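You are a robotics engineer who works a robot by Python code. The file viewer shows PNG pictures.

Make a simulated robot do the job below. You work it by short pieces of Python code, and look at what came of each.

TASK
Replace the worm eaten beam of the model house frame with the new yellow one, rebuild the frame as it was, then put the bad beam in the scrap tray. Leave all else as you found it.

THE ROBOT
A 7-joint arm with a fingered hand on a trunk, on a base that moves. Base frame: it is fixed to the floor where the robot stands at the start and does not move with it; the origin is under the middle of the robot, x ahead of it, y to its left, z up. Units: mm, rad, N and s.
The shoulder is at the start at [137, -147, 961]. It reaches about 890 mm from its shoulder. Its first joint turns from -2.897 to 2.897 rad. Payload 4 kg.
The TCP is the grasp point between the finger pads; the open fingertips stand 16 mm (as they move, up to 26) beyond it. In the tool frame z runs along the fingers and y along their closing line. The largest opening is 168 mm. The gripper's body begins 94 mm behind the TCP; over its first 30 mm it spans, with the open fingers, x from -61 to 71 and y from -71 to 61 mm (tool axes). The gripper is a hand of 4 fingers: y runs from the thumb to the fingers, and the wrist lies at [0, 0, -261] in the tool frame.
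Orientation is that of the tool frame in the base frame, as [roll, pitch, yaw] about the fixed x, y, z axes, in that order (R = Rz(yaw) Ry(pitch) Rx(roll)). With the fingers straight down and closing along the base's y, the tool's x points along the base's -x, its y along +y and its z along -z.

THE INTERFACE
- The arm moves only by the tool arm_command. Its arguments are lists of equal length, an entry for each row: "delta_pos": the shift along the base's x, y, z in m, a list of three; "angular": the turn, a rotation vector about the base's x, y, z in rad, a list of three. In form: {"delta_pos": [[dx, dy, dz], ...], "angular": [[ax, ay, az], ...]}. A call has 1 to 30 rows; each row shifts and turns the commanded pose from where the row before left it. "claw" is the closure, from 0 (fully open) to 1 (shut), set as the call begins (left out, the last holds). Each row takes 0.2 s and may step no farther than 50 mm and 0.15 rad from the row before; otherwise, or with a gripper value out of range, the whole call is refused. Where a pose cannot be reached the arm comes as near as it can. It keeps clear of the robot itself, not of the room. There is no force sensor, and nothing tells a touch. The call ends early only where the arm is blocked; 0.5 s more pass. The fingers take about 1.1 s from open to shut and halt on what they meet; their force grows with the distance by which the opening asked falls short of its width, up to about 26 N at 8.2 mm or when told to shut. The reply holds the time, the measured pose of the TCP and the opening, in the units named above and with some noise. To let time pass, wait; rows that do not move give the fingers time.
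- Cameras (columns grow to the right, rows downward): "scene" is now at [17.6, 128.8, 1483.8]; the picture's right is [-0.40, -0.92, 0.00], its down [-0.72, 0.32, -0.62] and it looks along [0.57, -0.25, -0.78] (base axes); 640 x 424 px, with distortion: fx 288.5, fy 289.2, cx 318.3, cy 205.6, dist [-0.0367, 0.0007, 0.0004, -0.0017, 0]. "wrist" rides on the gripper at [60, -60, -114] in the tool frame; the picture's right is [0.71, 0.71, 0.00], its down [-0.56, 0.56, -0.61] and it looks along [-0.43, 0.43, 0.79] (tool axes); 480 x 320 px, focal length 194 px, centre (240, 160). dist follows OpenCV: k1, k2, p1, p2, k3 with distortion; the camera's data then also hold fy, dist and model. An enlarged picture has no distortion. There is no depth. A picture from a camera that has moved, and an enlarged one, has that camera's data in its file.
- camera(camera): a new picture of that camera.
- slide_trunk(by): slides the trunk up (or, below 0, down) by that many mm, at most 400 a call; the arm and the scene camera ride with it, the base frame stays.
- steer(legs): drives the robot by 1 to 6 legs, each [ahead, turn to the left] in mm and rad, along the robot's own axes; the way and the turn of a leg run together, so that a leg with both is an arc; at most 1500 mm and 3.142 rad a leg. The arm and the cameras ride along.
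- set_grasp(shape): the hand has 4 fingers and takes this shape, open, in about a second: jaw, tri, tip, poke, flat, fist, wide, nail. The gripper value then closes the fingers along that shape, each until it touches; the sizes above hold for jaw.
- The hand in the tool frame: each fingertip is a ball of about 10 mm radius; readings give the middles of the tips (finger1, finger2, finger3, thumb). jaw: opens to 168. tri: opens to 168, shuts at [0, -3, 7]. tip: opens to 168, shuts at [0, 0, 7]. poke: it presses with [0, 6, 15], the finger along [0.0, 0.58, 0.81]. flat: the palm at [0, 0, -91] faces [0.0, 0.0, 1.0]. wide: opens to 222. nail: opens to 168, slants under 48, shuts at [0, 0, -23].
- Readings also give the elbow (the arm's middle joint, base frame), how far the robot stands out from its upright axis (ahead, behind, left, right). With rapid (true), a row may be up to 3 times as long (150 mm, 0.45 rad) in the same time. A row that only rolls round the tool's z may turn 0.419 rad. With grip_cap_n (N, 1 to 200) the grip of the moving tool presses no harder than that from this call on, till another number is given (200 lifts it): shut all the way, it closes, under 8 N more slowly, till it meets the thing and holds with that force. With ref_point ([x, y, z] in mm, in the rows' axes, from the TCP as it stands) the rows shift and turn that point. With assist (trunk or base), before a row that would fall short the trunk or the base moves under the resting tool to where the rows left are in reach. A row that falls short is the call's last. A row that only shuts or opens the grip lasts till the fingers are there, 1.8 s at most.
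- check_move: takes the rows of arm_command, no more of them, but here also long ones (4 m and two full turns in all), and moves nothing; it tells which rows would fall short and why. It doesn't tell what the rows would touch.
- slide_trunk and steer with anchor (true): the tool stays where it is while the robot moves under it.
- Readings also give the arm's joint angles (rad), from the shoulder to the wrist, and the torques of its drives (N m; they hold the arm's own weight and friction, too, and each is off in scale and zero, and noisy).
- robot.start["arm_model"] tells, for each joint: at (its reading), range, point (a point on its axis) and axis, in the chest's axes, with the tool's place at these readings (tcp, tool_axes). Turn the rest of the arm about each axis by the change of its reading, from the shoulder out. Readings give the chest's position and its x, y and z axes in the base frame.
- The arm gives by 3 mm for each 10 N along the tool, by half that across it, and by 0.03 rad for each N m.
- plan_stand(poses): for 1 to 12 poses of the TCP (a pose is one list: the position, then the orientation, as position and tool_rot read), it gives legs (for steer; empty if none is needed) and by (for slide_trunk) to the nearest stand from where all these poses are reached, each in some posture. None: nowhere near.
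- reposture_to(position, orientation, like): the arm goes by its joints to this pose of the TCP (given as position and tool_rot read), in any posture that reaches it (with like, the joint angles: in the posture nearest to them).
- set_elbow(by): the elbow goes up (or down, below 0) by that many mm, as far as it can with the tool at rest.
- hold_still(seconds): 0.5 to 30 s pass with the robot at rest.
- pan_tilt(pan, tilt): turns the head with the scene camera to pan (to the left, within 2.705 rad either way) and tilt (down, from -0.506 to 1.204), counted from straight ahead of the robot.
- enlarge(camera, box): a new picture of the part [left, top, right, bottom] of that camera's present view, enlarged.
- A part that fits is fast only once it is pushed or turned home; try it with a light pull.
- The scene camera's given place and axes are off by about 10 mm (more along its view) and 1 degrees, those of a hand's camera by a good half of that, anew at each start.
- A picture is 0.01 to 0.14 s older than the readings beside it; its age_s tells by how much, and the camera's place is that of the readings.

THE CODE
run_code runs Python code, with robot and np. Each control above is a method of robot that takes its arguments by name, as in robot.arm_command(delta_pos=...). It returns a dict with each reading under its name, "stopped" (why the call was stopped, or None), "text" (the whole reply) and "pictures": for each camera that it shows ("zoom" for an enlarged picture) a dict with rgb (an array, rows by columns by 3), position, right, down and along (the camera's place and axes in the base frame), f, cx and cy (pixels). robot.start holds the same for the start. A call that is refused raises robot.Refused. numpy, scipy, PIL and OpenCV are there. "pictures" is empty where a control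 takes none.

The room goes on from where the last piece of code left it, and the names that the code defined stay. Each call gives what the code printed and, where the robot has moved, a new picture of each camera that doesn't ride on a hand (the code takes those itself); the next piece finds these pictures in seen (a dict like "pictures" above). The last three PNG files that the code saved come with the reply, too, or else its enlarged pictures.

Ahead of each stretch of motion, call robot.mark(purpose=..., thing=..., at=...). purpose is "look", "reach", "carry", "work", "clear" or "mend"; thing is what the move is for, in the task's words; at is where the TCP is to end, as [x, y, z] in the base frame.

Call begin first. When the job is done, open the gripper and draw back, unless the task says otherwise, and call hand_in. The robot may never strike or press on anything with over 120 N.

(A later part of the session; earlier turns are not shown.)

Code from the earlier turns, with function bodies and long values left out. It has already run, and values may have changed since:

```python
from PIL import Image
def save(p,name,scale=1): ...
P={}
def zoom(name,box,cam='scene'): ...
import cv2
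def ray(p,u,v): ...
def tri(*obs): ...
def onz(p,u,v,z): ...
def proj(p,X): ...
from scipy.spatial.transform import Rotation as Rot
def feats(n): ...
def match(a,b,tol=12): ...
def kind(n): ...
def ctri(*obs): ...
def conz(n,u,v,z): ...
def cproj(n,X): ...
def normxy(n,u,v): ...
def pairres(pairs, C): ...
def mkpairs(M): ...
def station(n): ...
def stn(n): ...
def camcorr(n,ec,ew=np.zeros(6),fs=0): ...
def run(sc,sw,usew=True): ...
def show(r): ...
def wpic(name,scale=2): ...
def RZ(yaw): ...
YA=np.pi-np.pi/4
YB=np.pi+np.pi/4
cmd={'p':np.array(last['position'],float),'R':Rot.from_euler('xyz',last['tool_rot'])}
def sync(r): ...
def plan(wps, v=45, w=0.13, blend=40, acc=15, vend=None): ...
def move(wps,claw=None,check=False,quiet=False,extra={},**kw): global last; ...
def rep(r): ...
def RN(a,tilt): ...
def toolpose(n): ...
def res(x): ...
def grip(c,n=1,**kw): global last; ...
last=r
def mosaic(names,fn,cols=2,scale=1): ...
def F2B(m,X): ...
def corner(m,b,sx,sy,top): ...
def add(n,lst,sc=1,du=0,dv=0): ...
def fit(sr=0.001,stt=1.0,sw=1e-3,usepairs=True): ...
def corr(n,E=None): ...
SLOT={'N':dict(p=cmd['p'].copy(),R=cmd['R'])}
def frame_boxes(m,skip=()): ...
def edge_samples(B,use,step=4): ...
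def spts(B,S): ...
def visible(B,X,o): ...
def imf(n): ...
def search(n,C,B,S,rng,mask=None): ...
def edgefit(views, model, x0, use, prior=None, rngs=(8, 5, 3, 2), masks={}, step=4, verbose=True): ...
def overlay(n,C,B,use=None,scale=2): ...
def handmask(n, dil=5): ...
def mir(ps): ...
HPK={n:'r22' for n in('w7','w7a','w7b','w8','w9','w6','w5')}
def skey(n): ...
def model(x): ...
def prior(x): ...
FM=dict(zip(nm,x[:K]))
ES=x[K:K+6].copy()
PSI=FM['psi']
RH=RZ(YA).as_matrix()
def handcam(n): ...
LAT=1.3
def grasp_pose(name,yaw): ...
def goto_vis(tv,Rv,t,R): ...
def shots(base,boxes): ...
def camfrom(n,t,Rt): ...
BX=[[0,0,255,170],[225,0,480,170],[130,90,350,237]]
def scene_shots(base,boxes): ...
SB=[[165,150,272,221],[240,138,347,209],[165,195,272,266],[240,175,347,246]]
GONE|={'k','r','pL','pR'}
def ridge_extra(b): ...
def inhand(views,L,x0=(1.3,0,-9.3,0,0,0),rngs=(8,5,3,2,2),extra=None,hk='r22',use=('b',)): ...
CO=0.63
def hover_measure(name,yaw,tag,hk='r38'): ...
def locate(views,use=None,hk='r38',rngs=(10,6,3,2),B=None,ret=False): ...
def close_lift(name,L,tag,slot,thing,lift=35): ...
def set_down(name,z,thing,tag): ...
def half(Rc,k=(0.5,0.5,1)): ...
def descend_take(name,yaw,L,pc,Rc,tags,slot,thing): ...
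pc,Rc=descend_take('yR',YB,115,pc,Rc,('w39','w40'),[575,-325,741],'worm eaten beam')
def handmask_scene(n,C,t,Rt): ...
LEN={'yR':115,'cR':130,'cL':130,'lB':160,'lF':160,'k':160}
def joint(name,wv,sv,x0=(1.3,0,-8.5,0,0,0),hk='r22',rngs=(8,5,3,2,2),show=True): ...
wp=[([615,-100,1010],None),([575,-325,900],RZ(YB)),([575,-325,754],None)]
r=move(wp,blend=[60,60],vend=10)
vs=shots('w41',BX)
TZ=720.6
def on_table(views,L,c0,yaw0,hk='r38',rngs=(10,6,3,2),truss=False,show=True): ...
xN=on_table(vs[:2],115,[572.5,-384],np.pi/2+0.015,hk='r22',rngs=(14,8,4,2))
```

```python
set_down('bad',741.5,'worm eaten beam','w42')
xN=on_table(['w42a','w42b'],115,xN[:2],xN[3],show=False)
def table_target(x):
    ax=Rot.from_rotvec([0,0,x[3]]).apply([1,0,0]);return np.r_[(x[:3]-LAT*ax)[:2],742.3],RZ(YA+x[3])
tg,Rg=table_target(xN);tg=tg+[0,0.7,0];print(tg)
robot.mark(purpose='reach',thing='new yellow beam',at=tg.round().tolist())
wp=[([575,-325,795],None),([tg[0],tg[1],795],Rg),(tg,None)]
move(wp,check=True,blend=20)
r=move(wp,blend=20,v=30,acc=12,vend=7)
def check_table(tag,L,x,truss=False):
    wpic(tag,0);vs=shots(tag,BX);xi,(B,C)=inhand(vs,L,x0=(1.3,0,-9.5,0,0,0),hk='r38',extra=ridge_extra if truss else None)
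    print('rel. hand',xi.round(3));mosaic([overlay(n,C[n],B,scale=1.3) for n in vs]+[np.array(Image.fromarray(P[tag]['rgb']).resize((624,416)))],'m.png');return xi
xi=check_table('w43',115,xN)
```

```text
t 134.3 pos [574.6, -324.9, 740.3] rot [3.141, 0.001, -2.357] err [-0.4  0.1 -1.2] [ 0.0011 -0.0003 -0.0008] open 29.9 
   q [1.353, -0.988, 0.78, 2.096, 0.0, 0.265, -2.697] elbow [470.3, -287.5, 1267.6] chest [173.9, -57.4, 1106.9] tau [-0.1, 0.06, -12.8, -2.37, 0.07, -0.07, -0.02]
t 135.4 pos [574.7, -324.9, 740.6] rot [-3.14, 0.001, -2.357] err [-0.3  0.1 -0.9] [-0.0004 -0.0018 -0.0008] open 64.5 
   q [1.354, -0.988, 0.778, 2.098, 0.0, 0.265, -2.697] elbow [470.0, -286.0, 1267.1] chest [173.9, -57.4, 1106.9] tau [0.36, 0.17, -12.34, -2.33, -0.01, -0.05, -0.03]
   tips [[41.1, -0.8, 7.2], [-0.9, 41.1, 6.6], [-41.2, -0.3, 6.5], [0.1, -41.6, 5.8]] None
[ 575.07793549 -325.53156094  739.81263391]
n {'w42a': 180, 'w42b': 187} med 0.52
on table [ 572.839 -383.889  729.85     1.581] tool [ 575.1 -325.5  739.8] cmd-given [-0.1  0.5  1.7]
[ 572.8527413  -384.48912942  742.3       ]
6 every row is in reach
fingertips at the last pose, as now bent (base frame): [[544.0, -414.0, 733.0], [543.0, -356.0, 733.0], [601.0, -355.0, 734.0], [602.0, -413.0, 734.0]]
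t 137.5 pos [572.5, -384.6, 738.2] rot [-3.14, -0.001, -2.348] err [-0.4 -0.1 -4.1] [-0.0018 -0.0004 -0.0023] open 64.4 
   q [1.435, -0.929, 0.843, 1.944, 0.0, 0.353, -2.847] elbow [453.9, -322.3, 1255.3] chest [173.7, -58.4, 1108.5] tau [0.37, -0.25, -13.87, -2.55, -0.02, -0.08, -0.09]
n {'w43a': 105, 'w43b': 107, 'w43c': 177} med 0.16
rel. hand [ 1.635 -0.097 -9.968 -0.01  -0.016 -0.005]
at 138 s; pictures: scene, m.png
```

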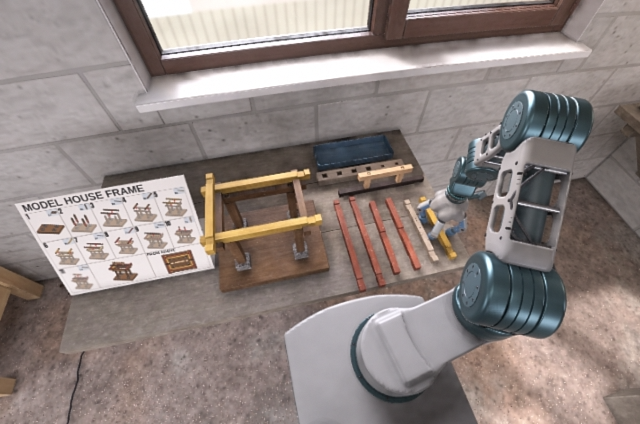

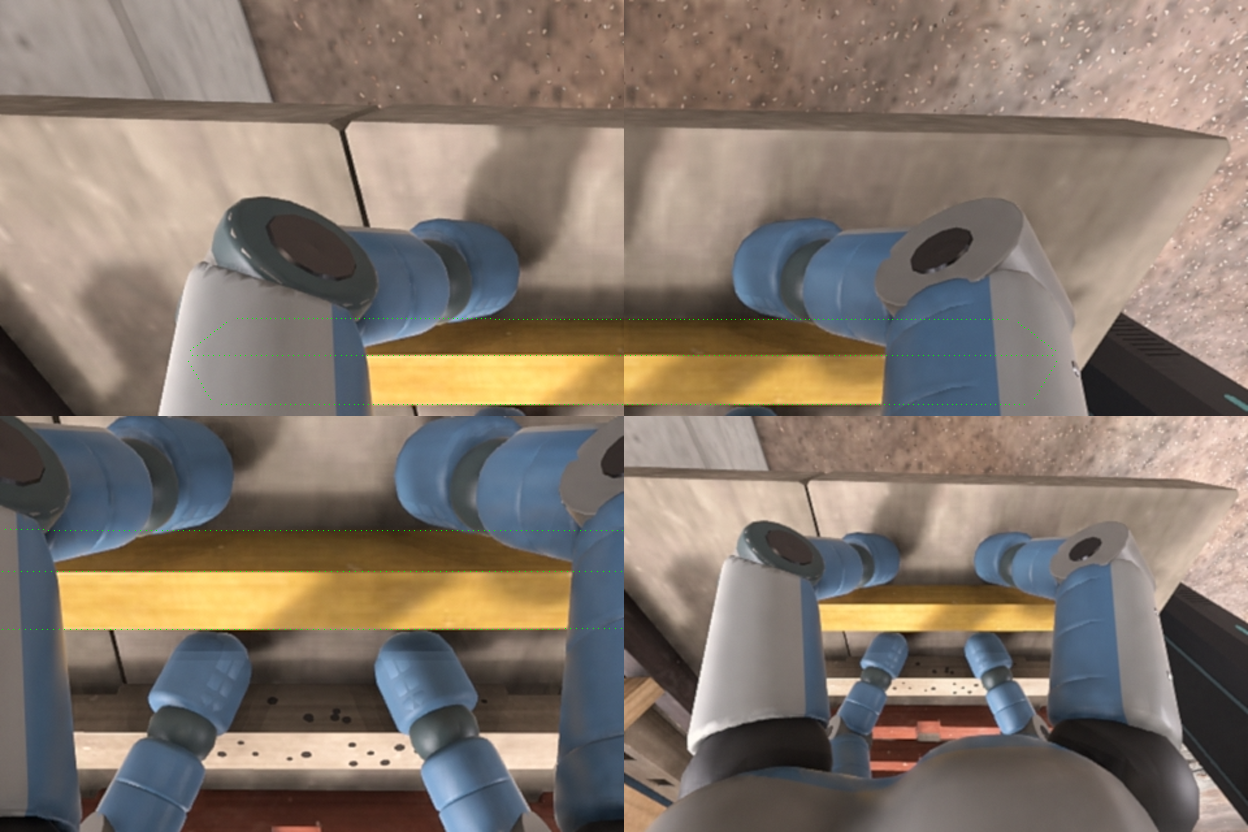

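```python
BI=[[0,95,165,205],[315,95,480,205],[150,100,330,220],[0,0,240,160],[240,0,480,160]]
def measure(name,tag,SBs=None):
    wpic(tag,0);wv=shots(tag,BI);sv=scene_shots('f'+tag[1:],SBs or SB)
    return joint(name,wv,sv,x0=XIN)
def take(L,tag,truss=False):
    global XIN
    r=grip(1);wpic(tag,0);vs=shots(tag,BI[:3]);x,_=inhand(vs,L,extra=ridge_extra if truss else None);print('in hand',x.round(3))
    XIN=x.copy();XIN[2]+=1;XIN[3:5]=0;return x
def seat_cmd(name,yaw,dz,off=(0.3,1,2.5)):
    c=frame_boxes(FM)[name][0];Rz=Rot.from_rotvec([0,0,yaw-YA+PSI-XIN[5]])
    return c-Rz.apply(XIN[:3]*[1,0.5,1])+off+[0,0,dz],Rz*RZ(YA)
x=take(115,'w44')
ph,Rh=seat_cmd('yR',YB,16)
robot.mark(purpose='carry',thing='new yellow beam',at=(ph-[0,0,16]).round().tolist())
wp=[(cmd['p']+[0,0,90],None),([615,-130,1030],None),(ph+[0,0,40],Rh),(ph,None)]
move(wp,check=True,blend=[50,70,25])
r=move(wp,blend=[50,70,25],vend=7);print(r['fingertips'])
J=measure('yR','w45')
```

```text
t 139.4 pos [572.4, -384.3, 738.6] rot [-3.138, 0.0, -2.348] err [-0.5  0.2 -3.7] [-0.0025 -0.0026 -0.0023] open 31.3 
   q [1.435, -0.93, 0.841, 1.946, 0.0, 0.351, -2.847] elbow [454.3, -321.3, 1257.0] chest [173.7, -58.3, 1108.5] tau [0.29, 0.24, -13.2, -2.61, 0.06, -0.11, -0.11]
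   tips [[26.1, -0.7, 6.9], [0.0, 23.8, 6.3], [-23.4, -0.3, 7.9], [0.0, -25.3, 6.8]] None
n {'w44a': 37, 'w44b': 44, 'w44c': 49} med 0.47
in hand [ 0.755  1.447 -8.815 -0.007 -0.016  0.011]
16 every row is in reach
fingertips at the last pose, as now bent (base frame): [[614.0, 13.0, 971.0], [616.0, 48.0, 972.0], [650.0, 48.0, 971.0], [650.0, 13.0, 972.0]]
t 144.0 pos [631.9, 30.8, 977.6] rot [-3.14, 0.002, -2.376] err [-1.  -0.3 -2.9] [ 0.0002 -0.0025 -0.0002] open 27.9 
   q [0.754, -1.358, 0.148, 1.962, 0.003, 1.031, -1.712] elbow [417.3, -125.3, 1355.8] chest [174.8, -58.2, 1100.2] tau [-0.6, 0.25, -9.83, -6.32, 0.02, 0.1, -0.02]
[[22.5, 0.4, 6.5], [0.3, 21.1, 6.1], [-21.9, 0.1, 6.7], [-0.1, -22.7, 5.6]]
n {'w45a': 21, 'w45b': 27, 'w45c': 79, 'w45d': 22, 'w45e': 26, 'f45a': 298, 'f45b': 136, 'f45c': 294, 'f45d': 349} med 0.56
tool [632.9  29.6 976.9] cmd-vis [0.  1.5 3.7] in hand [ 0.958 -0.754 -7.976  0.003 -0.021  0.031] 
 beam-seat [ 1.79 -0.31 14.68] turn needed [-0.0209  0.0007 -0.0187] ends [[1.8, 1.1, 14.7], [1.8, -1.7, 14.6]]
at 144 s; pictures: scene, m.png
```

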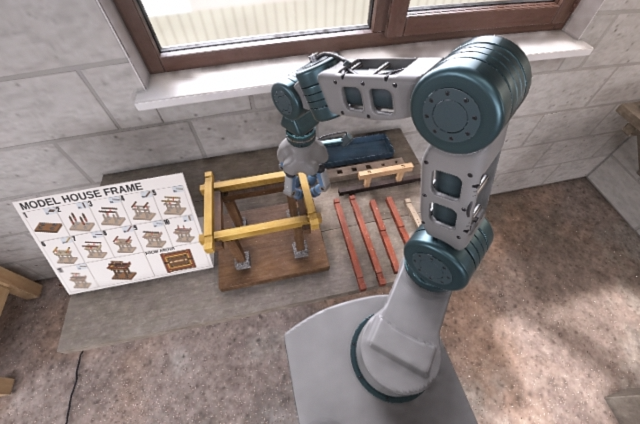

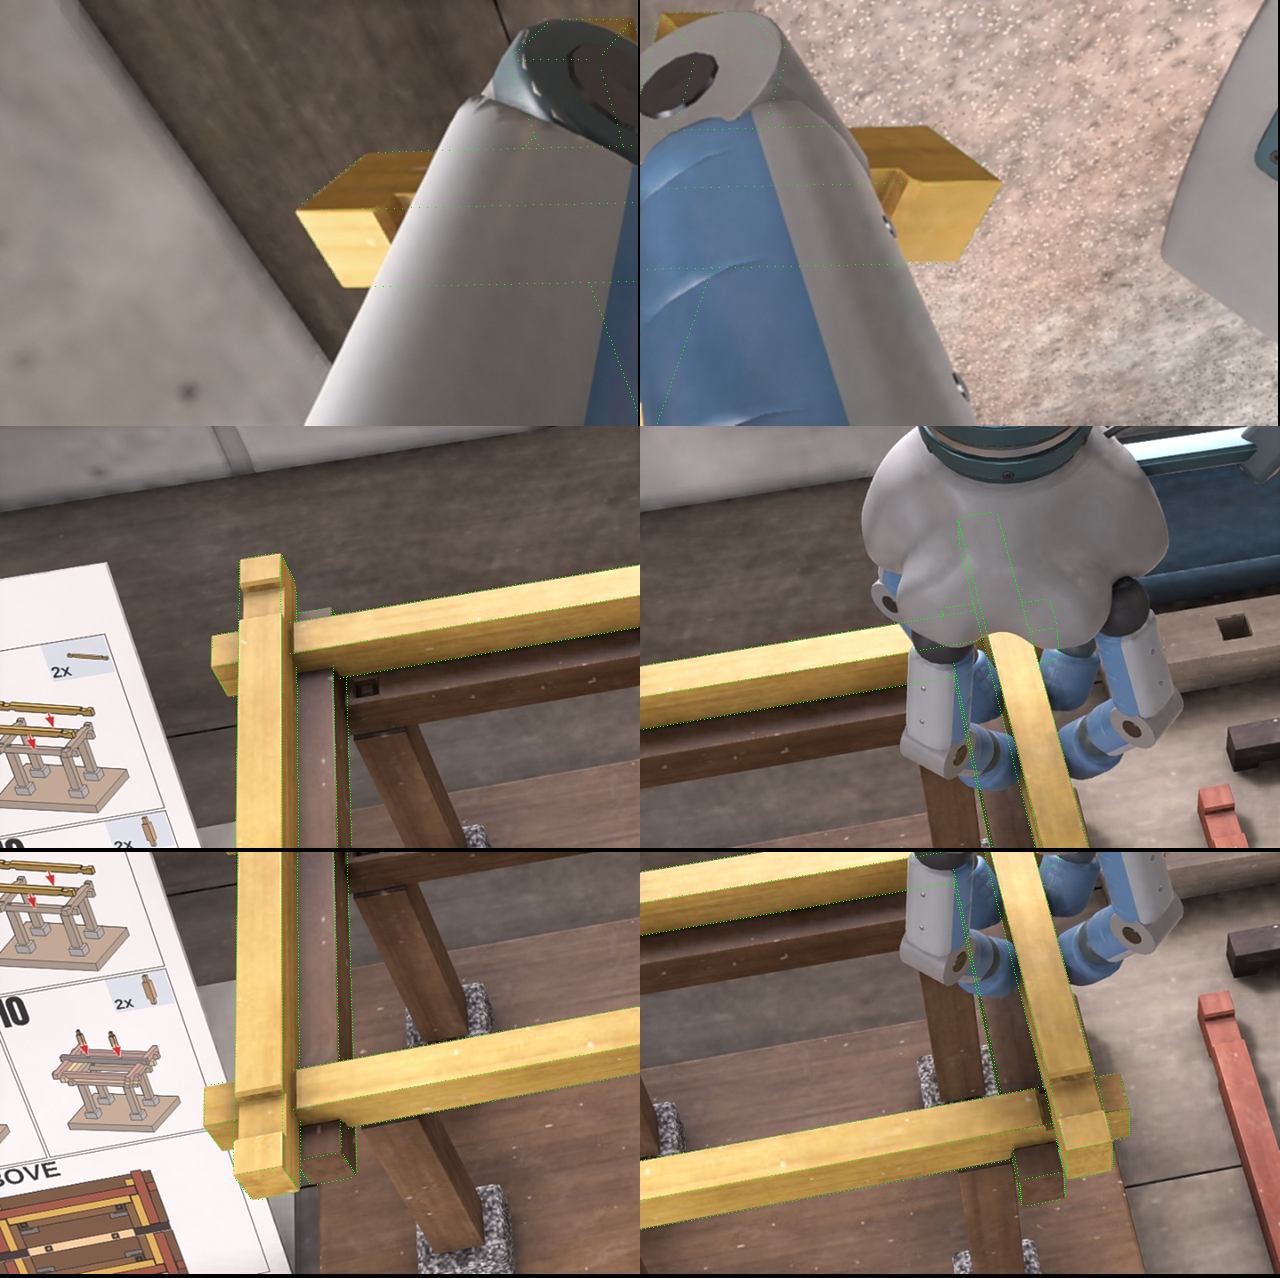

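```python
def align(J,name,dz,gain=1.0,pitch=0.7,**kw):
    rv=J['dR'].as_rotvec().copy();ax=J['Rs'][:,1];rv-=ax*(rv@ax);rv[:2]*=pitch
    dR=Rot.from_rotvec(rv);c2=J['t']+dR.apply(J['c']-J['t']);d=(J['cs']+[0,0,dz]-c2)*[gain,gain,1]
    print('step',d.round(2),rv.round(4))
    return move([(cmd['p']+d,dR*cmd['R'])],acc=4,**kw)
r=align(J,'yR',7.5);XIN=J['x'][12:].copy()
J=measure('yR','w46')
```

```text
step [-1.8   0.32 -7.18] [ 0.      0.0004 -0.0187]
t 145.1 pos [629.9, 31.3, 970.3] rot [-3.141, 0.0, -2.395] err [-1.2 -0.1 -3. ] [-0.0004 -0.0008 -0.0005] open 27.9 
   q [0.752, -1.361, 0.155, 1.976, 0.005, 1.009, -1.689] elbow [421.2, -124.3, 1351.8] chest [174.8, -58.2, 1100.2] tau [0.28, 0.46, -9.97, -6.37, -0.03, 0.1, -0.08]
n {'w46a': 18, 'w46b': 25, 'w46c': 71, 'w46d': 20, 'w46e': 28, 'f46a': 297, 'f46b': 126, 'f46c': 293, 'f46d': 347} med 0.57
tool [631.1  31.  970.4] cmd-vis [0.  0.4 3. ] in hand [ 0.969 -0.638 -7.941  0.002 -0.026  0.031] 
 beam-seat [-0.14  1.1   8.22] turn needed [-0.0237  0.0006 -0.0019] ends [[-0.1, 1.2, 8.2], [-0.1, 1.0, 8.2]]
at 145 s; pictures: scene, m.png
```

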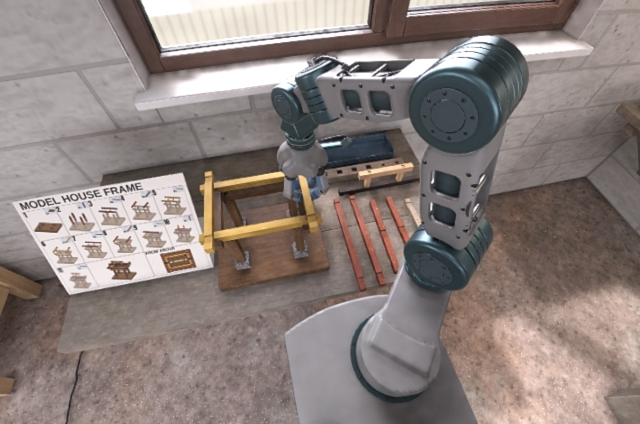

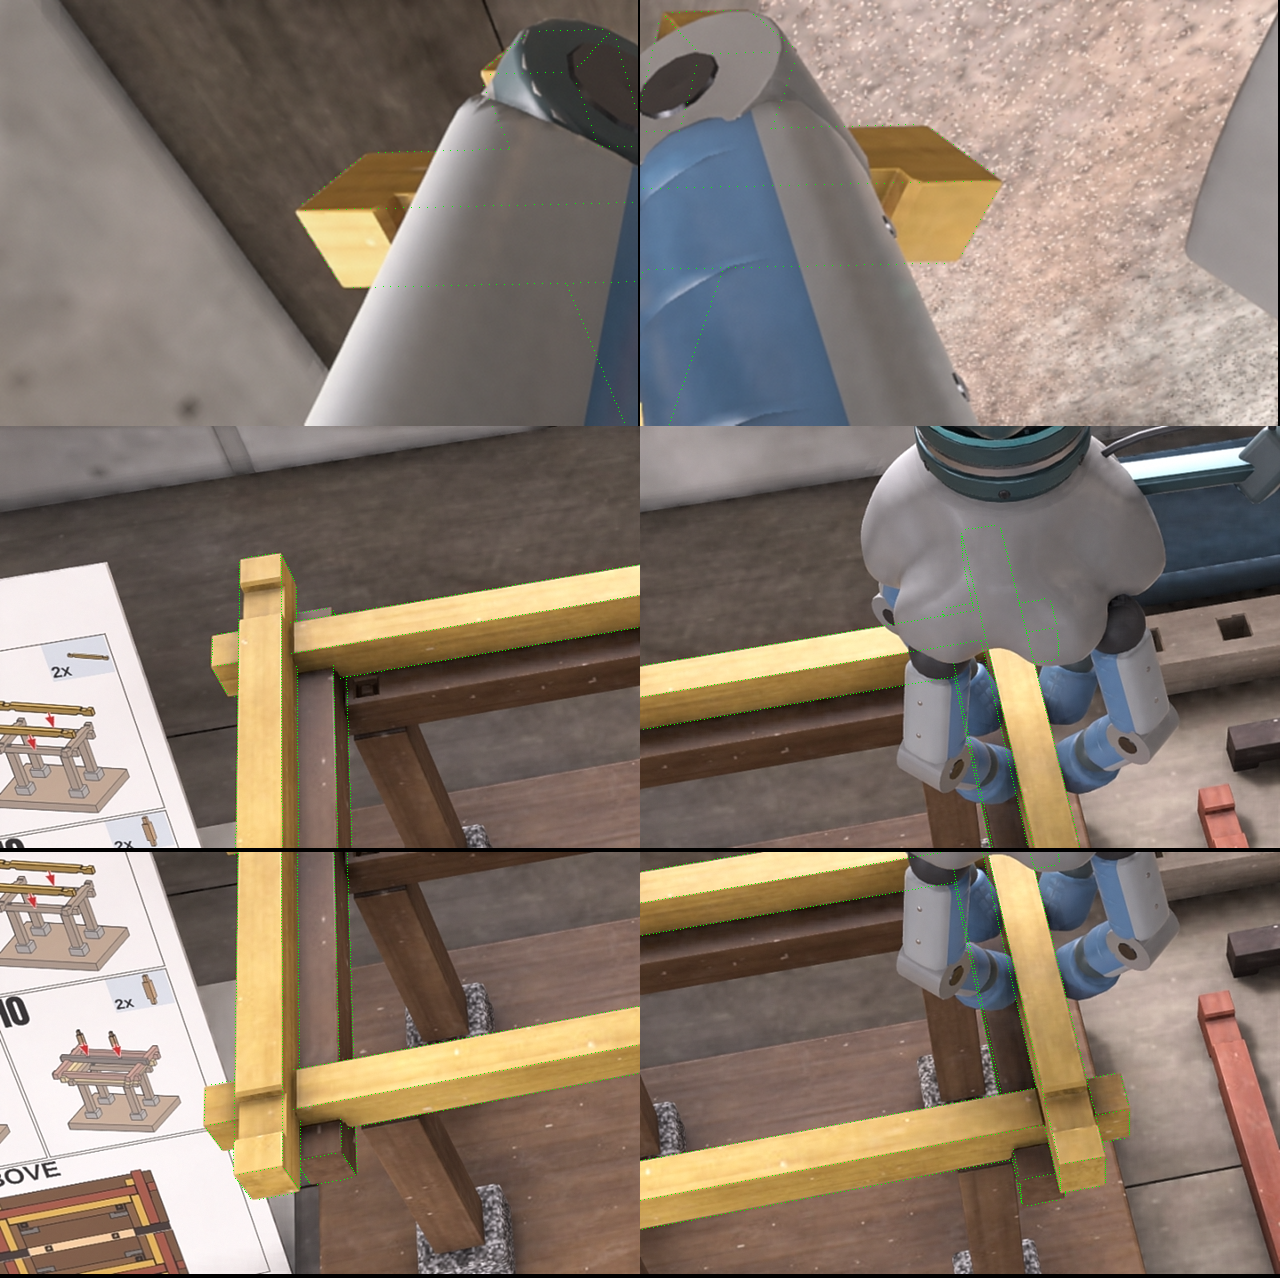

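```python
def seat(J,gain=0.85,press=1.5):
    rv=J['dR'].as_rotvec()*[0,0,1];d=J['cs']-J['c'];h=-d[2];lat=np.r_[d[:2]*gain,0]
    p1=cmd['p']+lat+[0,0,-max(h-6.5,0.3)]
    print('lat',lat.round(2),'h',h.round(1))
    dp=np.array([p1-cmd['p']]+[[0,0,-(min(h-0.3,6.5)+press)/4]]*4);da=np.array([rv]+[[0,0,0]]*4)
    global last
    r=robot.arm_command(delta_pos=(dp/1000).tolist(),angular=da.tolist());last=r
    cmd['p']=cmd['p']+dp.sum(0);cmd['R']=Rot.from_rotvec(rv)*cmd['R'];rep(r);print(r['fingertips'],r['stopped']);return r
robot.mark(purpose='work',thing='new yellow beam',at=(cmd['p']-[0,0,9]).round().tolist())
r=seat(J)
J=measure('yR','w47')
```

```text
lat [ 0.12 -0.93  0.  ] h 8.2
t 146.6 pos [631.6, 30.2, 961.5] rot [-3.139, 0.0, -2.395] err [ 0.4 -0.3 -2.1] [-0.0019 -0.0021  0.0014] open 28.0 
   q [0.754, -1.361, 0.173, 1.991, 0.005, 0.977, -1.691] elbow [424.4, -119.6, 1350.3] chest [174.6, -58.2, 1100.3] tau [-0.24, 0.21, -8.7, -4.73, 0.04, 0.02, -0.06]
[[22.5, 0.4, 6.5], [0.3, 21.1, 6.1], [-21.8, 0.1, 4.7], [-0.1, -22.7, 5.6]] None
n {'w47a': 19, 'w47b': 22, 'w47c': 60, 'w47d': 20, 'w47e': 23, 'f47a': 298, 'f47b': 117, 'f47c': 294, 'f47d': 344} med 0.57
tool [631.6  29.9 961.2] cmd-vis [-0.4  0.6  2.4] in hand [ 0.882 -0.69  -7.671  0.005 -0.025  0.03 ] 
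 beam-seat [ 0.46 -0.1  -0.7 ] turn needed [-0.0228 -0.0015 -0.001 ] ends [[0.5, -0.0, -0.8], [0.5, -0.2, -0.6]]
at 147 s; pictures: scene, m.png
```

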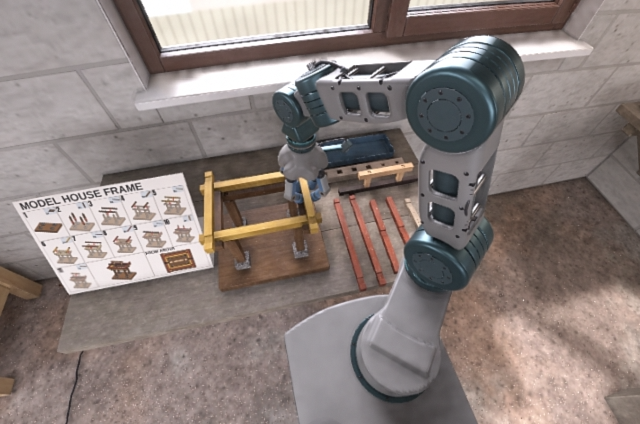

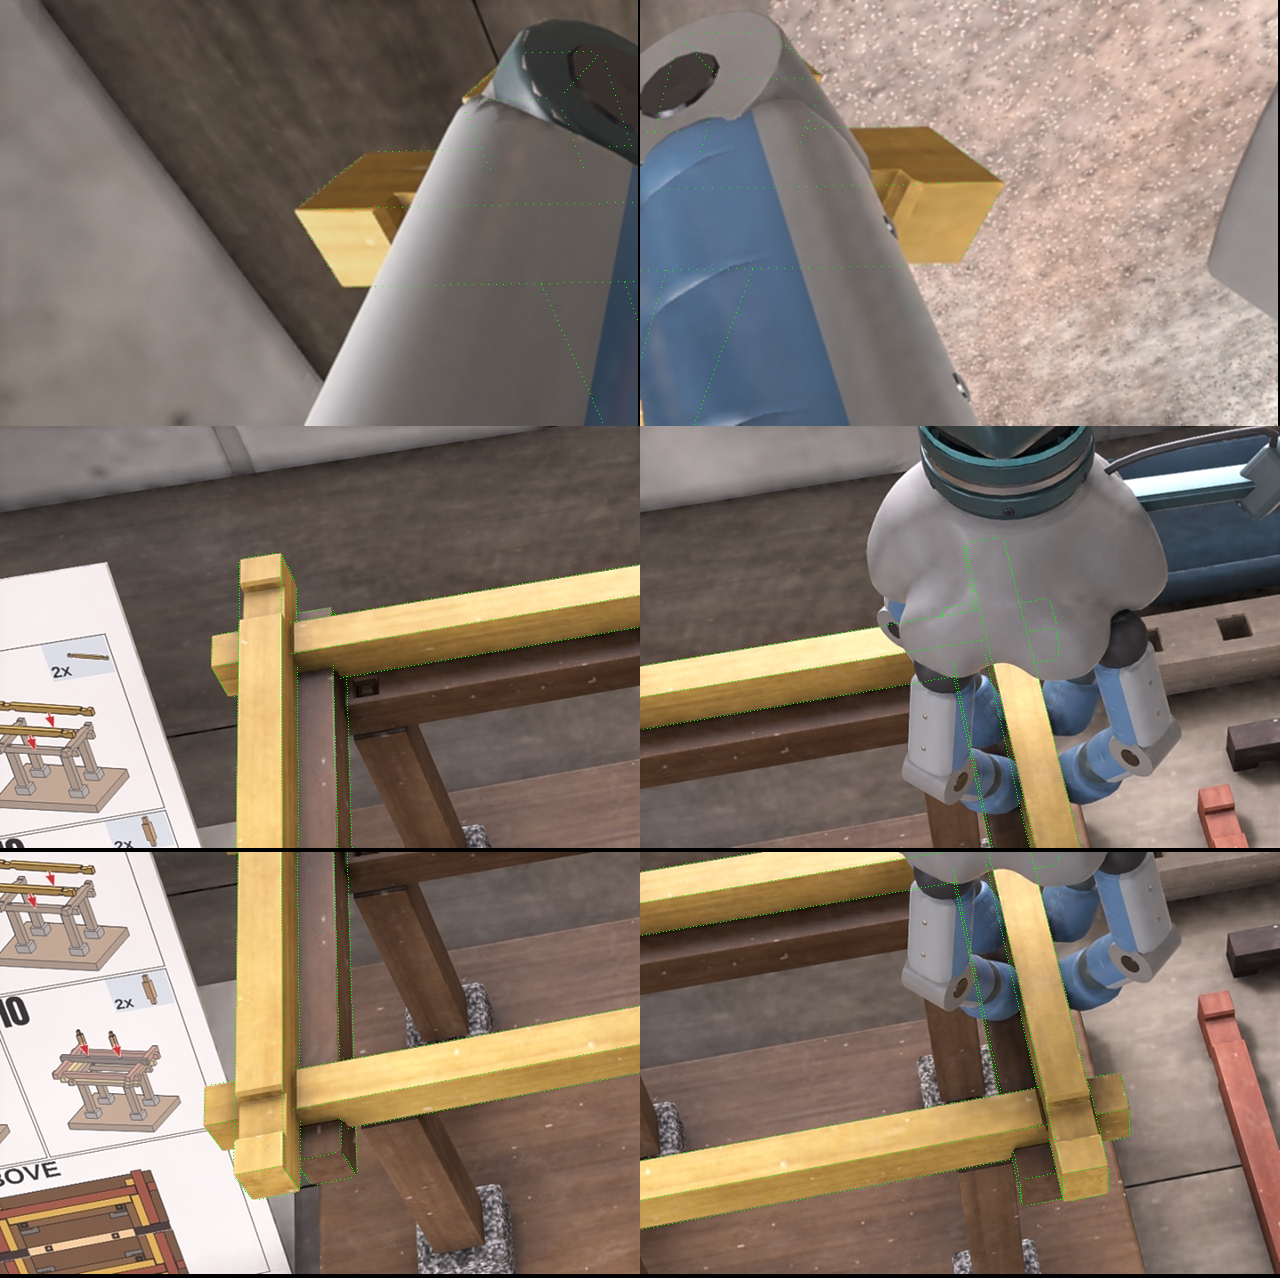

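```python
def slot_target(name,L,truss=False):
    s=SLOT[name];tag=s['tag'];xi,_=inhand([tag+k for k in 'abc'],L,x0=(1.5,0,-9,0,0,0),hk='r38',extra=ridge_extra if truss else None)
    Rh=s['R']*Rot.from_matrix(RH.T);print(name,'at release',xi.round(3))
    yaw=Rh.as_rotvec()[2]+xi[5]
    p=s['p']+Rh.apply([xi[0]-LAT,(xi[1]+xi[3]*110)*0.8,0]);p[2]=s['p'][2]+(xi[2]+10.0);return p,RZ(YA+yaw)
for n,L in(('lF',160),('lB',160),('cL',130),('cR',130),('bad',115)):
    p,R=slot_target(n,L);print(p.round(1),R.as_euler('xyz').round(3))
def release(thing):
    robot.mark(purpose='clear',thing=thing,at=(cmd['p']+[0,0,50]).round().tolist());return grip(CO)
release('new yellow beam');GONE.discard('yR')
tg,Rg=slot_target('lF',160)
robot.mark(purpose='reach',thing='front red long beam',at=tg.round().tolist())
wp=[(cmd['p']+[0,0,60],None),([590,-92,1030],Rg),([tg[0],tg[1],860],None),(tg,None)]
move(wp,check=True,blend=[22,40,30])
r=move(wp,blend=[22,40,30],vend=8)
xi=check_table('w48',160,None)
```

```text
n {'w37a': 173, 'w37b': 174, 'w37c': 174} med 0.43
lF at release [ 1.41  -0.42  -8.835  0.003 -0.024 -0.002]
[582.  -85.9 742.7] [-3.142  0.    -2.358]
n {'w32a': 127, 'w32b': 157, 'w32c': 176} med 0.35
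lB at release [ 3.219  1.266 -8.972 -0.011 -0.024 -0.   ]
[ 581.9 -145.1  743. ] [ 3.142  0.    -2.356]
n {'w27a': 118, 'w27b': 93, 'w27c': 155} med 0.45
cL at release [ 2.984 -1.519 -9.511  0.014 -0.006 -0.018]
[ 580.  -203.3  741.7] [ 3.142  0.    -2.372]
n {'w22a': 117, 'w22b': 121, 'w22c': 152} med 0.54
cR at release [ 0.836  0.851 -8.235  0.001 -0.015 -0.004]
[ 579.2 -265.5  742.8] [ 3.142  0.    -2.358]
n {'w42a': 83, 'w42b': 79, 'w42c': 139} med 0.21
bad at release [  1.531  -0.288 -10.614  -0.011  -0.015   0.003]
[ 576.2 -324.8  740.9] [ 3.142  0.    -2.354]
t 147.9 pos [630.3, 30.2, 960.2] rot [-3.141, 0.0, -2.395] err [-0.9 -0.3 -3.4] [-0.0004 -0.0008  0.0014] open 62.6 
   q [0.754, -1.361, 0.173, 1.991, 0.003, 0.976, -1.691] elbow [424.4, -119.6, 1350.3] chest [174.8, -58.2, 1100.2] tau [-0.18, -0.09, -9.91, -5.97, -0.03, 0.01, -0.07]
   tips [[40.5, 0.3, 6.2], [0.1, 41.3, 6.1], [-40.8, 0.1, 6.5], [0.1, -40.3, 7.0]] None
n {'w37a': 173, 'w37b': 174, 'w37c': 174} med 0.43
lF at release [ 1.41  -0.42  -8.835  0.003 -0.024 -0.002]
13 every row is in reach
fingertips at the last pose, as now bent (base frame): [[553.0, -114.0, 734.0], [553.0, -56.0, 734.0], [611.0, -57.0, 734.0], [610.0, -114.0, 733.0]]
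t 151.1 pos [579.7, -86.7, 741.1] rot [-3.14, 0.001, -2.361] err [-2.3 -0.8 -1.6] [-0.0004 -0.0018 -0.0029] open 62.4 
   q [0.974, -1.349, 0.693, 2.306, -0.002, 0.143, -1.951] elbow [510.1, -115.5, 1281.9] chest [174.8, -58.2, 1100.3] tau [0.41, -0.07, -11.17, -1.5, 0.03, -0.08, -0.06]
n {'w48a': 175, 'w48b': 172, 'w48c': 171} med 0.37
rel. hand [ 0.085 -0.895 -9.972 -0.003 -0.017 -0.005]
at 151 s; pictures: scene, m.png
```

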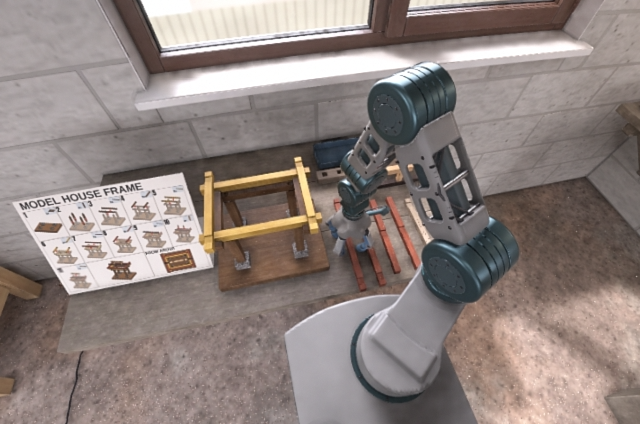

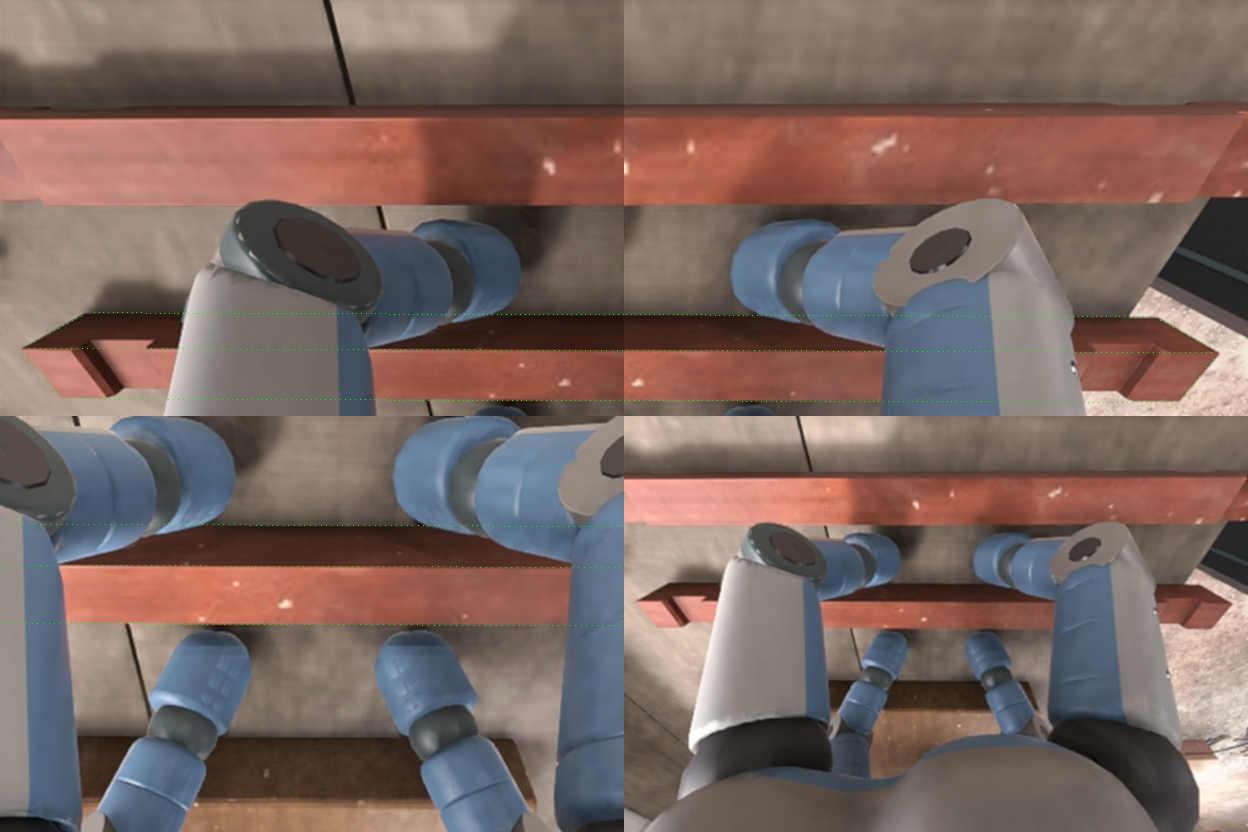

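```python
mosaic([overlay(n,corr(n),frame_boxes(FM,GONE),scale=1) for n in scene_shots('f48',SB)[1::2]],'m0.png')
x=take(160,'w49')
ph,Rh=seat_cmd('lF',YA,16,off=(0.7,0.5,2.5))
robot.mark(purpose='carry',thing='front red long beam',at=(ph-[0,0,16]).round().tolist())
wp=[([cmd['p'][0],cmd['p'][1],880],None),([625,-95,1035],RZ(YB-0.05)),(ph+[0,0,42],Rh),(ph,None)]
move(wp,check=True,blend=[50,45,25])
r=move(wp,blend=[50,45,25],vend=7);print(r['fingertips'])
J=measure('lF','w50')
```

```text
t 153.0 pos [579.4, -86.8, 741.3] rot [-3.14, 0.001, -2.361] err [-2.6 -0.9 -1.4] [-0.0004 -0.0018 -0.0029] open 30.1 
   q [0.974, -1.351, 0.691, 2.306, -0.002, 0.143, -1.951] elbow [510.1, -115.5, 1281.9] chest [174.8, -58.3, 1100.3] tau [0.03, 0.28, -11.26, -1.86, -0.06, -0.08, -0.05]
   tips [[22.5, -0.1, 6.3], [-0.6, 28.4, 6.8], [-27.6, 0.0, 7.2], [0.0, -22.1, 7.5]] None
n {'w49a': 114, 'w49b': 109, 'w49c': 52} med 0.45
in hand [  3.073  -0.148 -10.21   -0.003  -0.02   -0.001]
22 every row is in reach
fingertips at the last pose, as now bent (base frame): [[524.0, 168.0, 985.0], [559.0, 172.0, 985.0], [559.0, 132.0, 985.0], [523.0, 136.0, 985.0]]
t 158.1 pos [540.1, 151.3, 992.3] rot [3.141, 0.0, 2.352] err [-0.5 -1.  -1.6] [ 0.0004 -0.0004  0.004 ] open 29.2 
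   q [0.339, -1.367, -0.014, 2.1, 0.002, 1.058, 0.269] elbow [407.6, -82.6, 1364.8] chest [173.0, -57.8, 1100.4] tau [0.23, 0.07, -8.24, -6.2, -0.11, 0.05, -0.06]
[[19.4, -0.3, 5.7], [0.4, 24.1, 4.5], [-24.0, -1.0, 4.7], [0.5, -20.0, 6.5]]
n {'w50a': 85, 'w50b': 84, 'w50c': 56, 'w50d': 79, 'w50e': 75, 'f50a': 94, 'f50b': 221, 'f50c': 189, 'f50d': 269} med 0.53
tool [539.7 151.4 991.4] cmd-vis [0.9 0.9 2.5] in hand [ 2.984 -0.899 -8.955  0.003 -0.009 -0.003] 
 beam-seat [-0.32 -1.24 16.28] turn needed [-0.0011  0.01   -0.0014] ends [[-0.2, -1.2, 16.1], [-0.5, -1.2, 16.4]]
at 158 s; pictures: scene, m0.png, m.png
```

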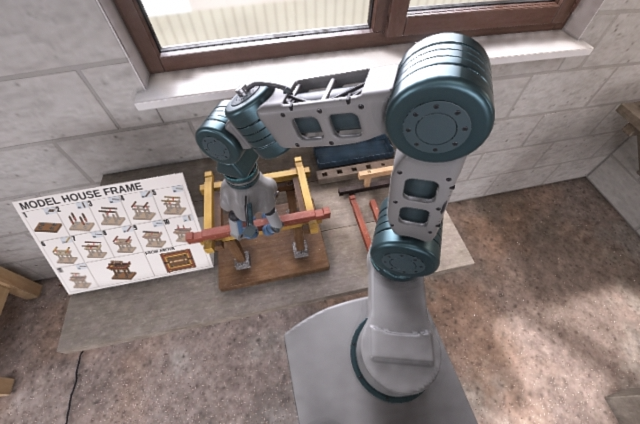

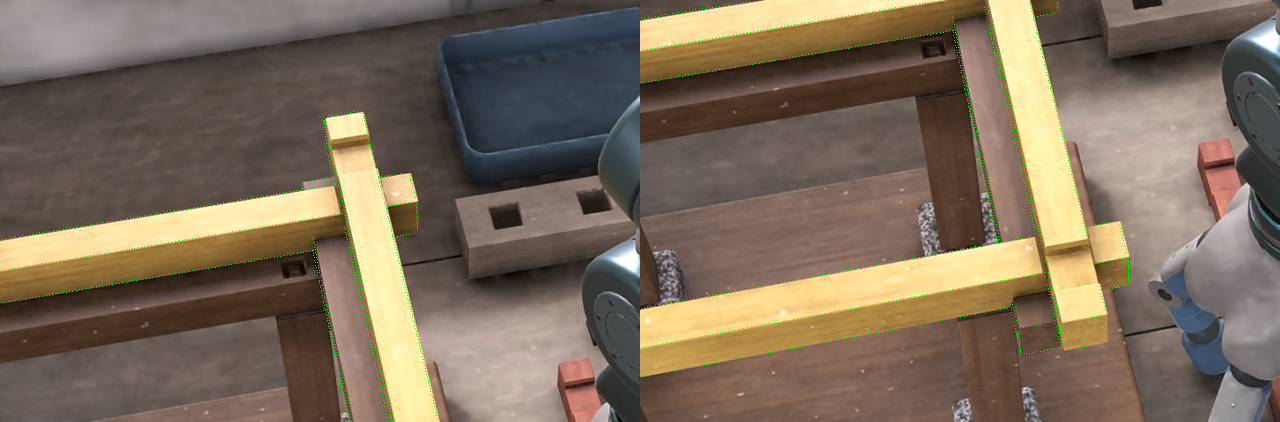

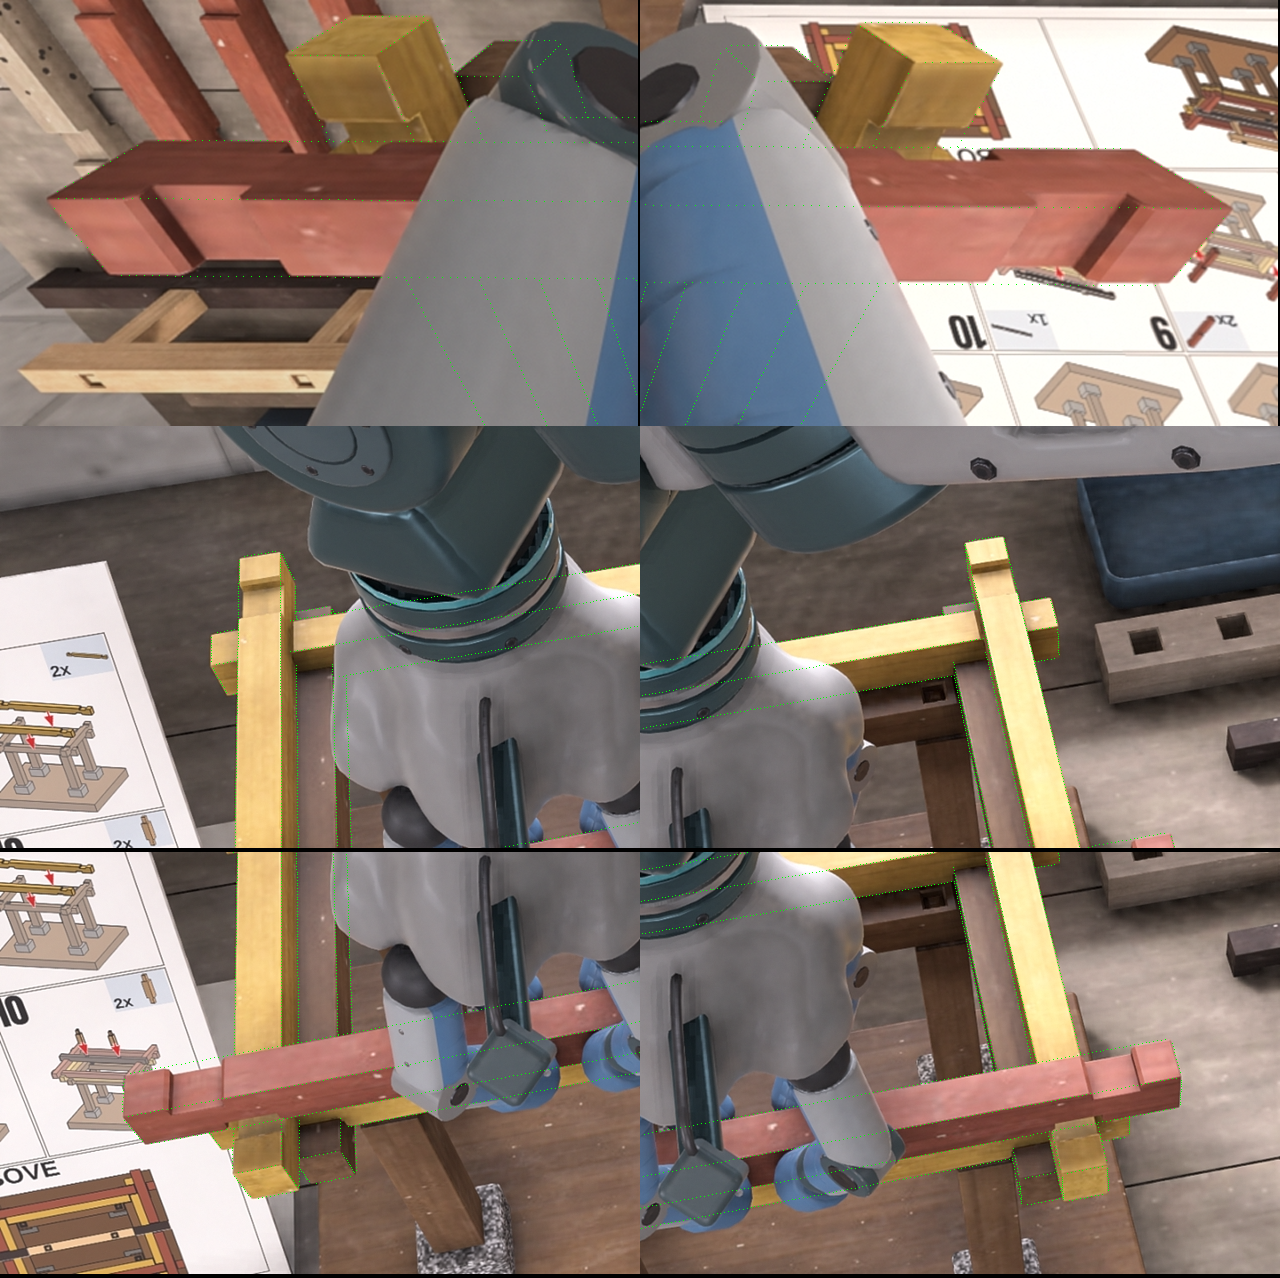

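```python
def insert(J,name,thing,tags):
    global XIN
    align(J,name,7.5,gain=0.8);XIN=J['x'][12:].copy()
    J=measure(name,tags[0]);d=J['c']-J['cs'];yaw=J['dR'].as_rotvec()[2]
    if abs(d[:2]).max()>1.8 or abs(yaw)>0.012 or d[2]<5.8: print('NOT SEATED YET');return J
    robot.mark(purpose='work',thing=thing,at=(cmd['p']-[0,0,9]).round().tolist())
    seat(J);return measure(name,tags[1])
J=insert(J,'lF','front red long beam',('w51','w52'))
```

```text
step [ 0.26  1.   -8.78] [-0.0008  0.     -0.0014]
t 159.2 pos [539.3, 154.3, 983.9] rot [3.141, 0.001, 2.344] err [-1.6  1.  -1.2] [ 0.0005 -0.0011 -0.0026] open 30.3 
   q [0.332, -1.365, 0.005, 2.112, 0.002, 1.025, 0.283] elbow [409.3, -74.5, 1359.1] chest [173.0, -58.0, 1100.4] tau [-0.58, 0.42, -7.76, -6.17, -0.04, -0.09, -0.1]
n {'w51a': 87, 'w51b': 77, 'w51c': 26, 'w51d': 73, 'w51e': 67, 'f51a': 84, 'f51b': 223, 'f51c': 177, 'f51d': 273} med 0.53
tool [539.6 154.2 982.5] cmd-vis [ 1.3 -0.9  2.6] in hand [ 2.955 -1.028 -8.75  -0.007  0.006 -0.002] 
 beam-seat [-0.45  1.43  7.54] turn needed [ 0.0087 -0.006   0.0056] ends [[-1.1, 1.4, 8.6], [0.2, 1.4, 6.5]]
lat [ 0.38 -1.22  0.  ] h 7.5
t 160.7 pos [540.2, 152.3, 975.3] rot [-3.141, 0.001, 2.351] err [-1.   0.2 -0.8] [-0.0003 -0.0003 -0.0012] open 30.0 
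   q [0.335, -1.363, 0.021, 2.126, 0.002, 0.997, 0.269] elbow [410.6, -72.4, 1362.1] chest [172.8, -58.1, 1100.5] tau [-0.31, 0.0, -7.33, -5.06, 0.06, -0.21, -0.08]
[[20.5, 0.0, 6.2], [0.4, 24.1, 4.5], [-24.0, -1.0, 4.7], [0.0, -20.2, 5.5]] None
n {'w52a': 87, 'w52b': 84, 'w52c': 25, 'w52d': 70, 'w52e': 68, 'f52a': 101, 'f52b': 225, 'f52c': 190, 'f52d': 269} med 0.67
tool [540.5 152.9 974.6] cmd-vis [ 0.8 -0.9  1.5] in hand [ 2.901 -0.768 -8.614 -0.002 -0.008 -0.003] 
 beam-seat [ 0.38  0.47 -0.18] turn needed [ 0.0032  0.0081 -0.0003] ends [[0.4, 0.5, 0.2], [0.3, 0.5, -0.6]]
at 161 s; pictures: scene, m.png
```

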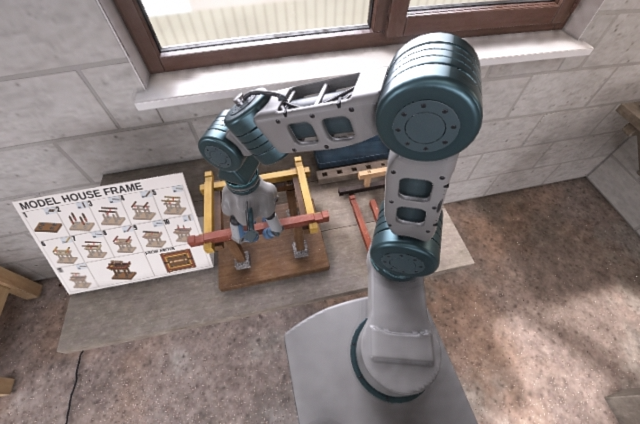

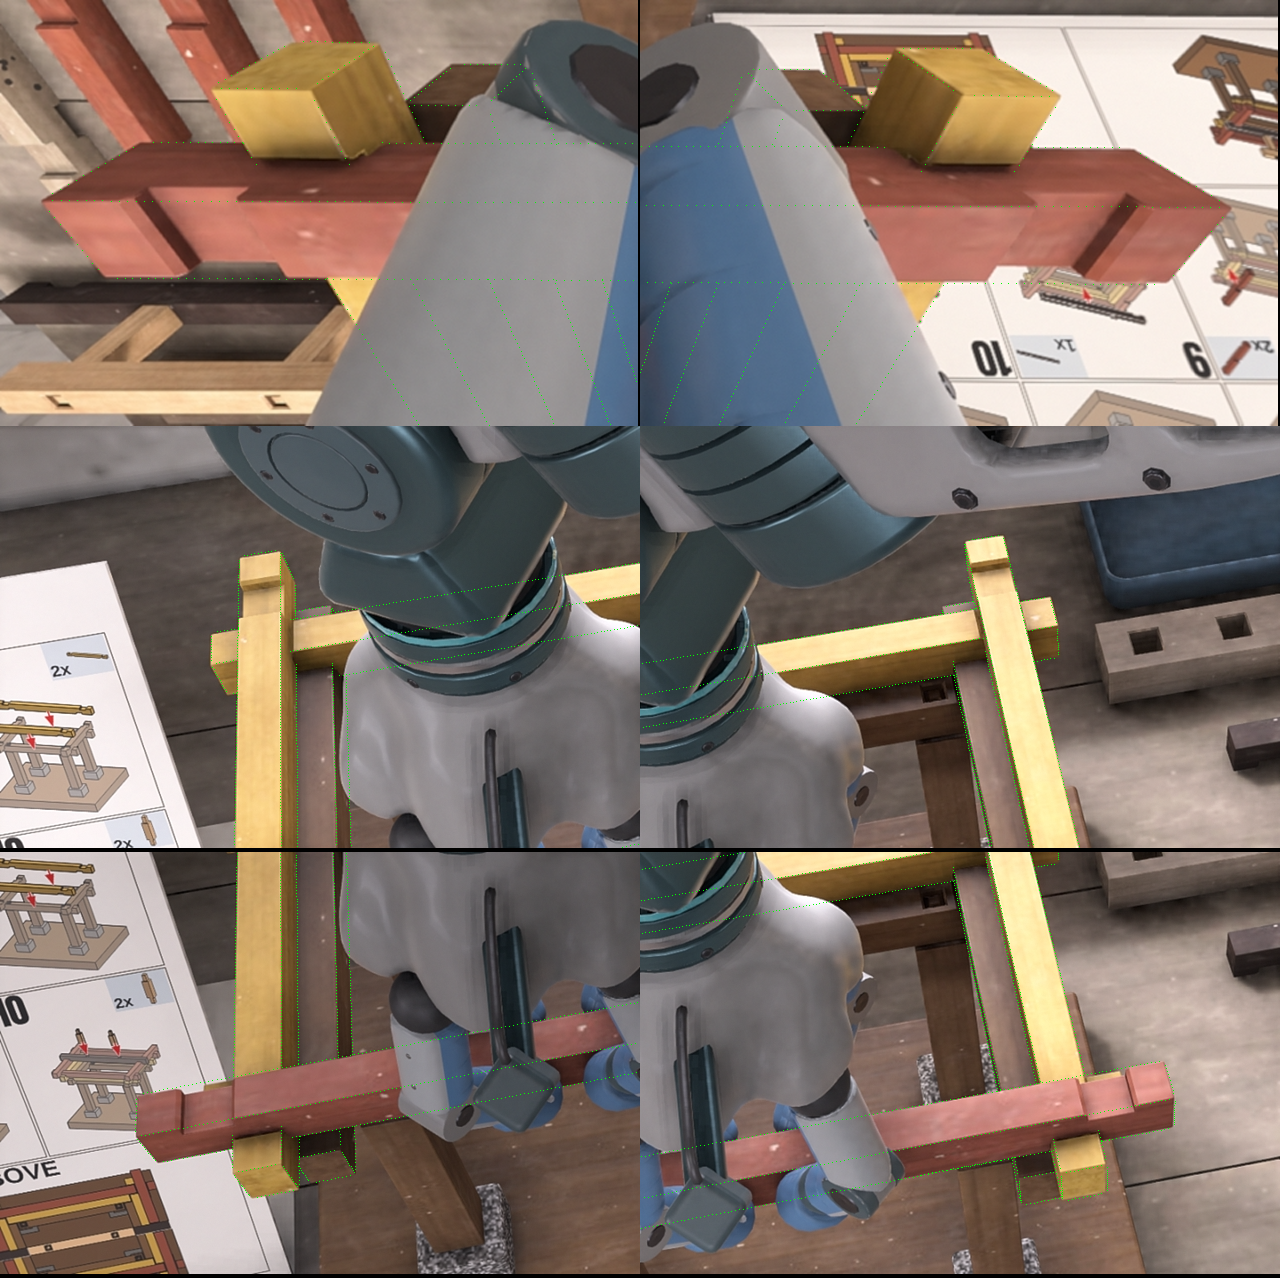

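```python
release('front red long beam');GONE.discard('lF')
tg,Rg=slot_target('lB',160)
robot.mark(purpose='reach',thing='back red long beam',at=tg.round().tolist())
wp=[(cmd['p']+[0,0,65],None),([580,-145,1040],RZ(YB-0.1)),([tg[0],tg[1],860],Rg),(tg,None)]
move(wp,check=True,blend=[22,60,30])
r=move(wp,blend=[22,60,30],vend=8)
xi=check_table('w53',160,None)
```

```text
t 162.0 pos [540.5, 153.3, 973.2] rot [-3.139, 0.001, 2.353] err [-0.7  1.2 -2.9] [-0.0017  0.0011  0.0008] open 61.5 
   q [0.335, -1.363, 0.023, 2.129, 0.002, 0.991, 0.269] elbow [415.7, -69.6, 1358.2] chest [173.0, -58.0, 1100.4] tau [0.03, 0.06, -7.86, -5.83, -0.05, 0.06, -0.07]
   tips [[41.1, -0.4, 6.9], [-0.2, 41.0, 7.5], [-40.2, -0.2, 7.5], [-0.2, -40.9, 7.0]] None
n {'w32a': 127, 'w32b': 157, 'w32c': 176} med 0.35
lB at release [ 3.219  1.266 -8.972 -0.011 -0.024 -0.   ]
22 every row is in reach
fingertips at the last pose, as now bent (base frame): [[553.0, -174.0, 734.0], [553.0, -116.0, 734.0], [611.0, -116.0, 734.0], [611.0, -174.0, 734.0]]
t 167.1 pos [581.6, -148.2, 739.8] rot [-3.139, 0.001, -2.356] err [-0.3 -3.1 -3.2] [-0.0011 -0.0025  0.0004] open 61.3 
   q [1.058, -1.236, 0.688, 2.323, 0.002, 0.127, -2.155] elbow [510.0, -159.3, 1279.9] chest [172.9, -58.1, 1100.7] tau [0.19, 0.03, -10.92, -1.71, 0.05, -0.11, -0.04]
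n {'w53a': 175, 'w53b': 172, 'w53c': 178} med 0.52
rel. hand [ 3.061 -1.41  -9.931 -0.001 -0.023 -0.002]
at 167 s; pictures: scene, m.png
```

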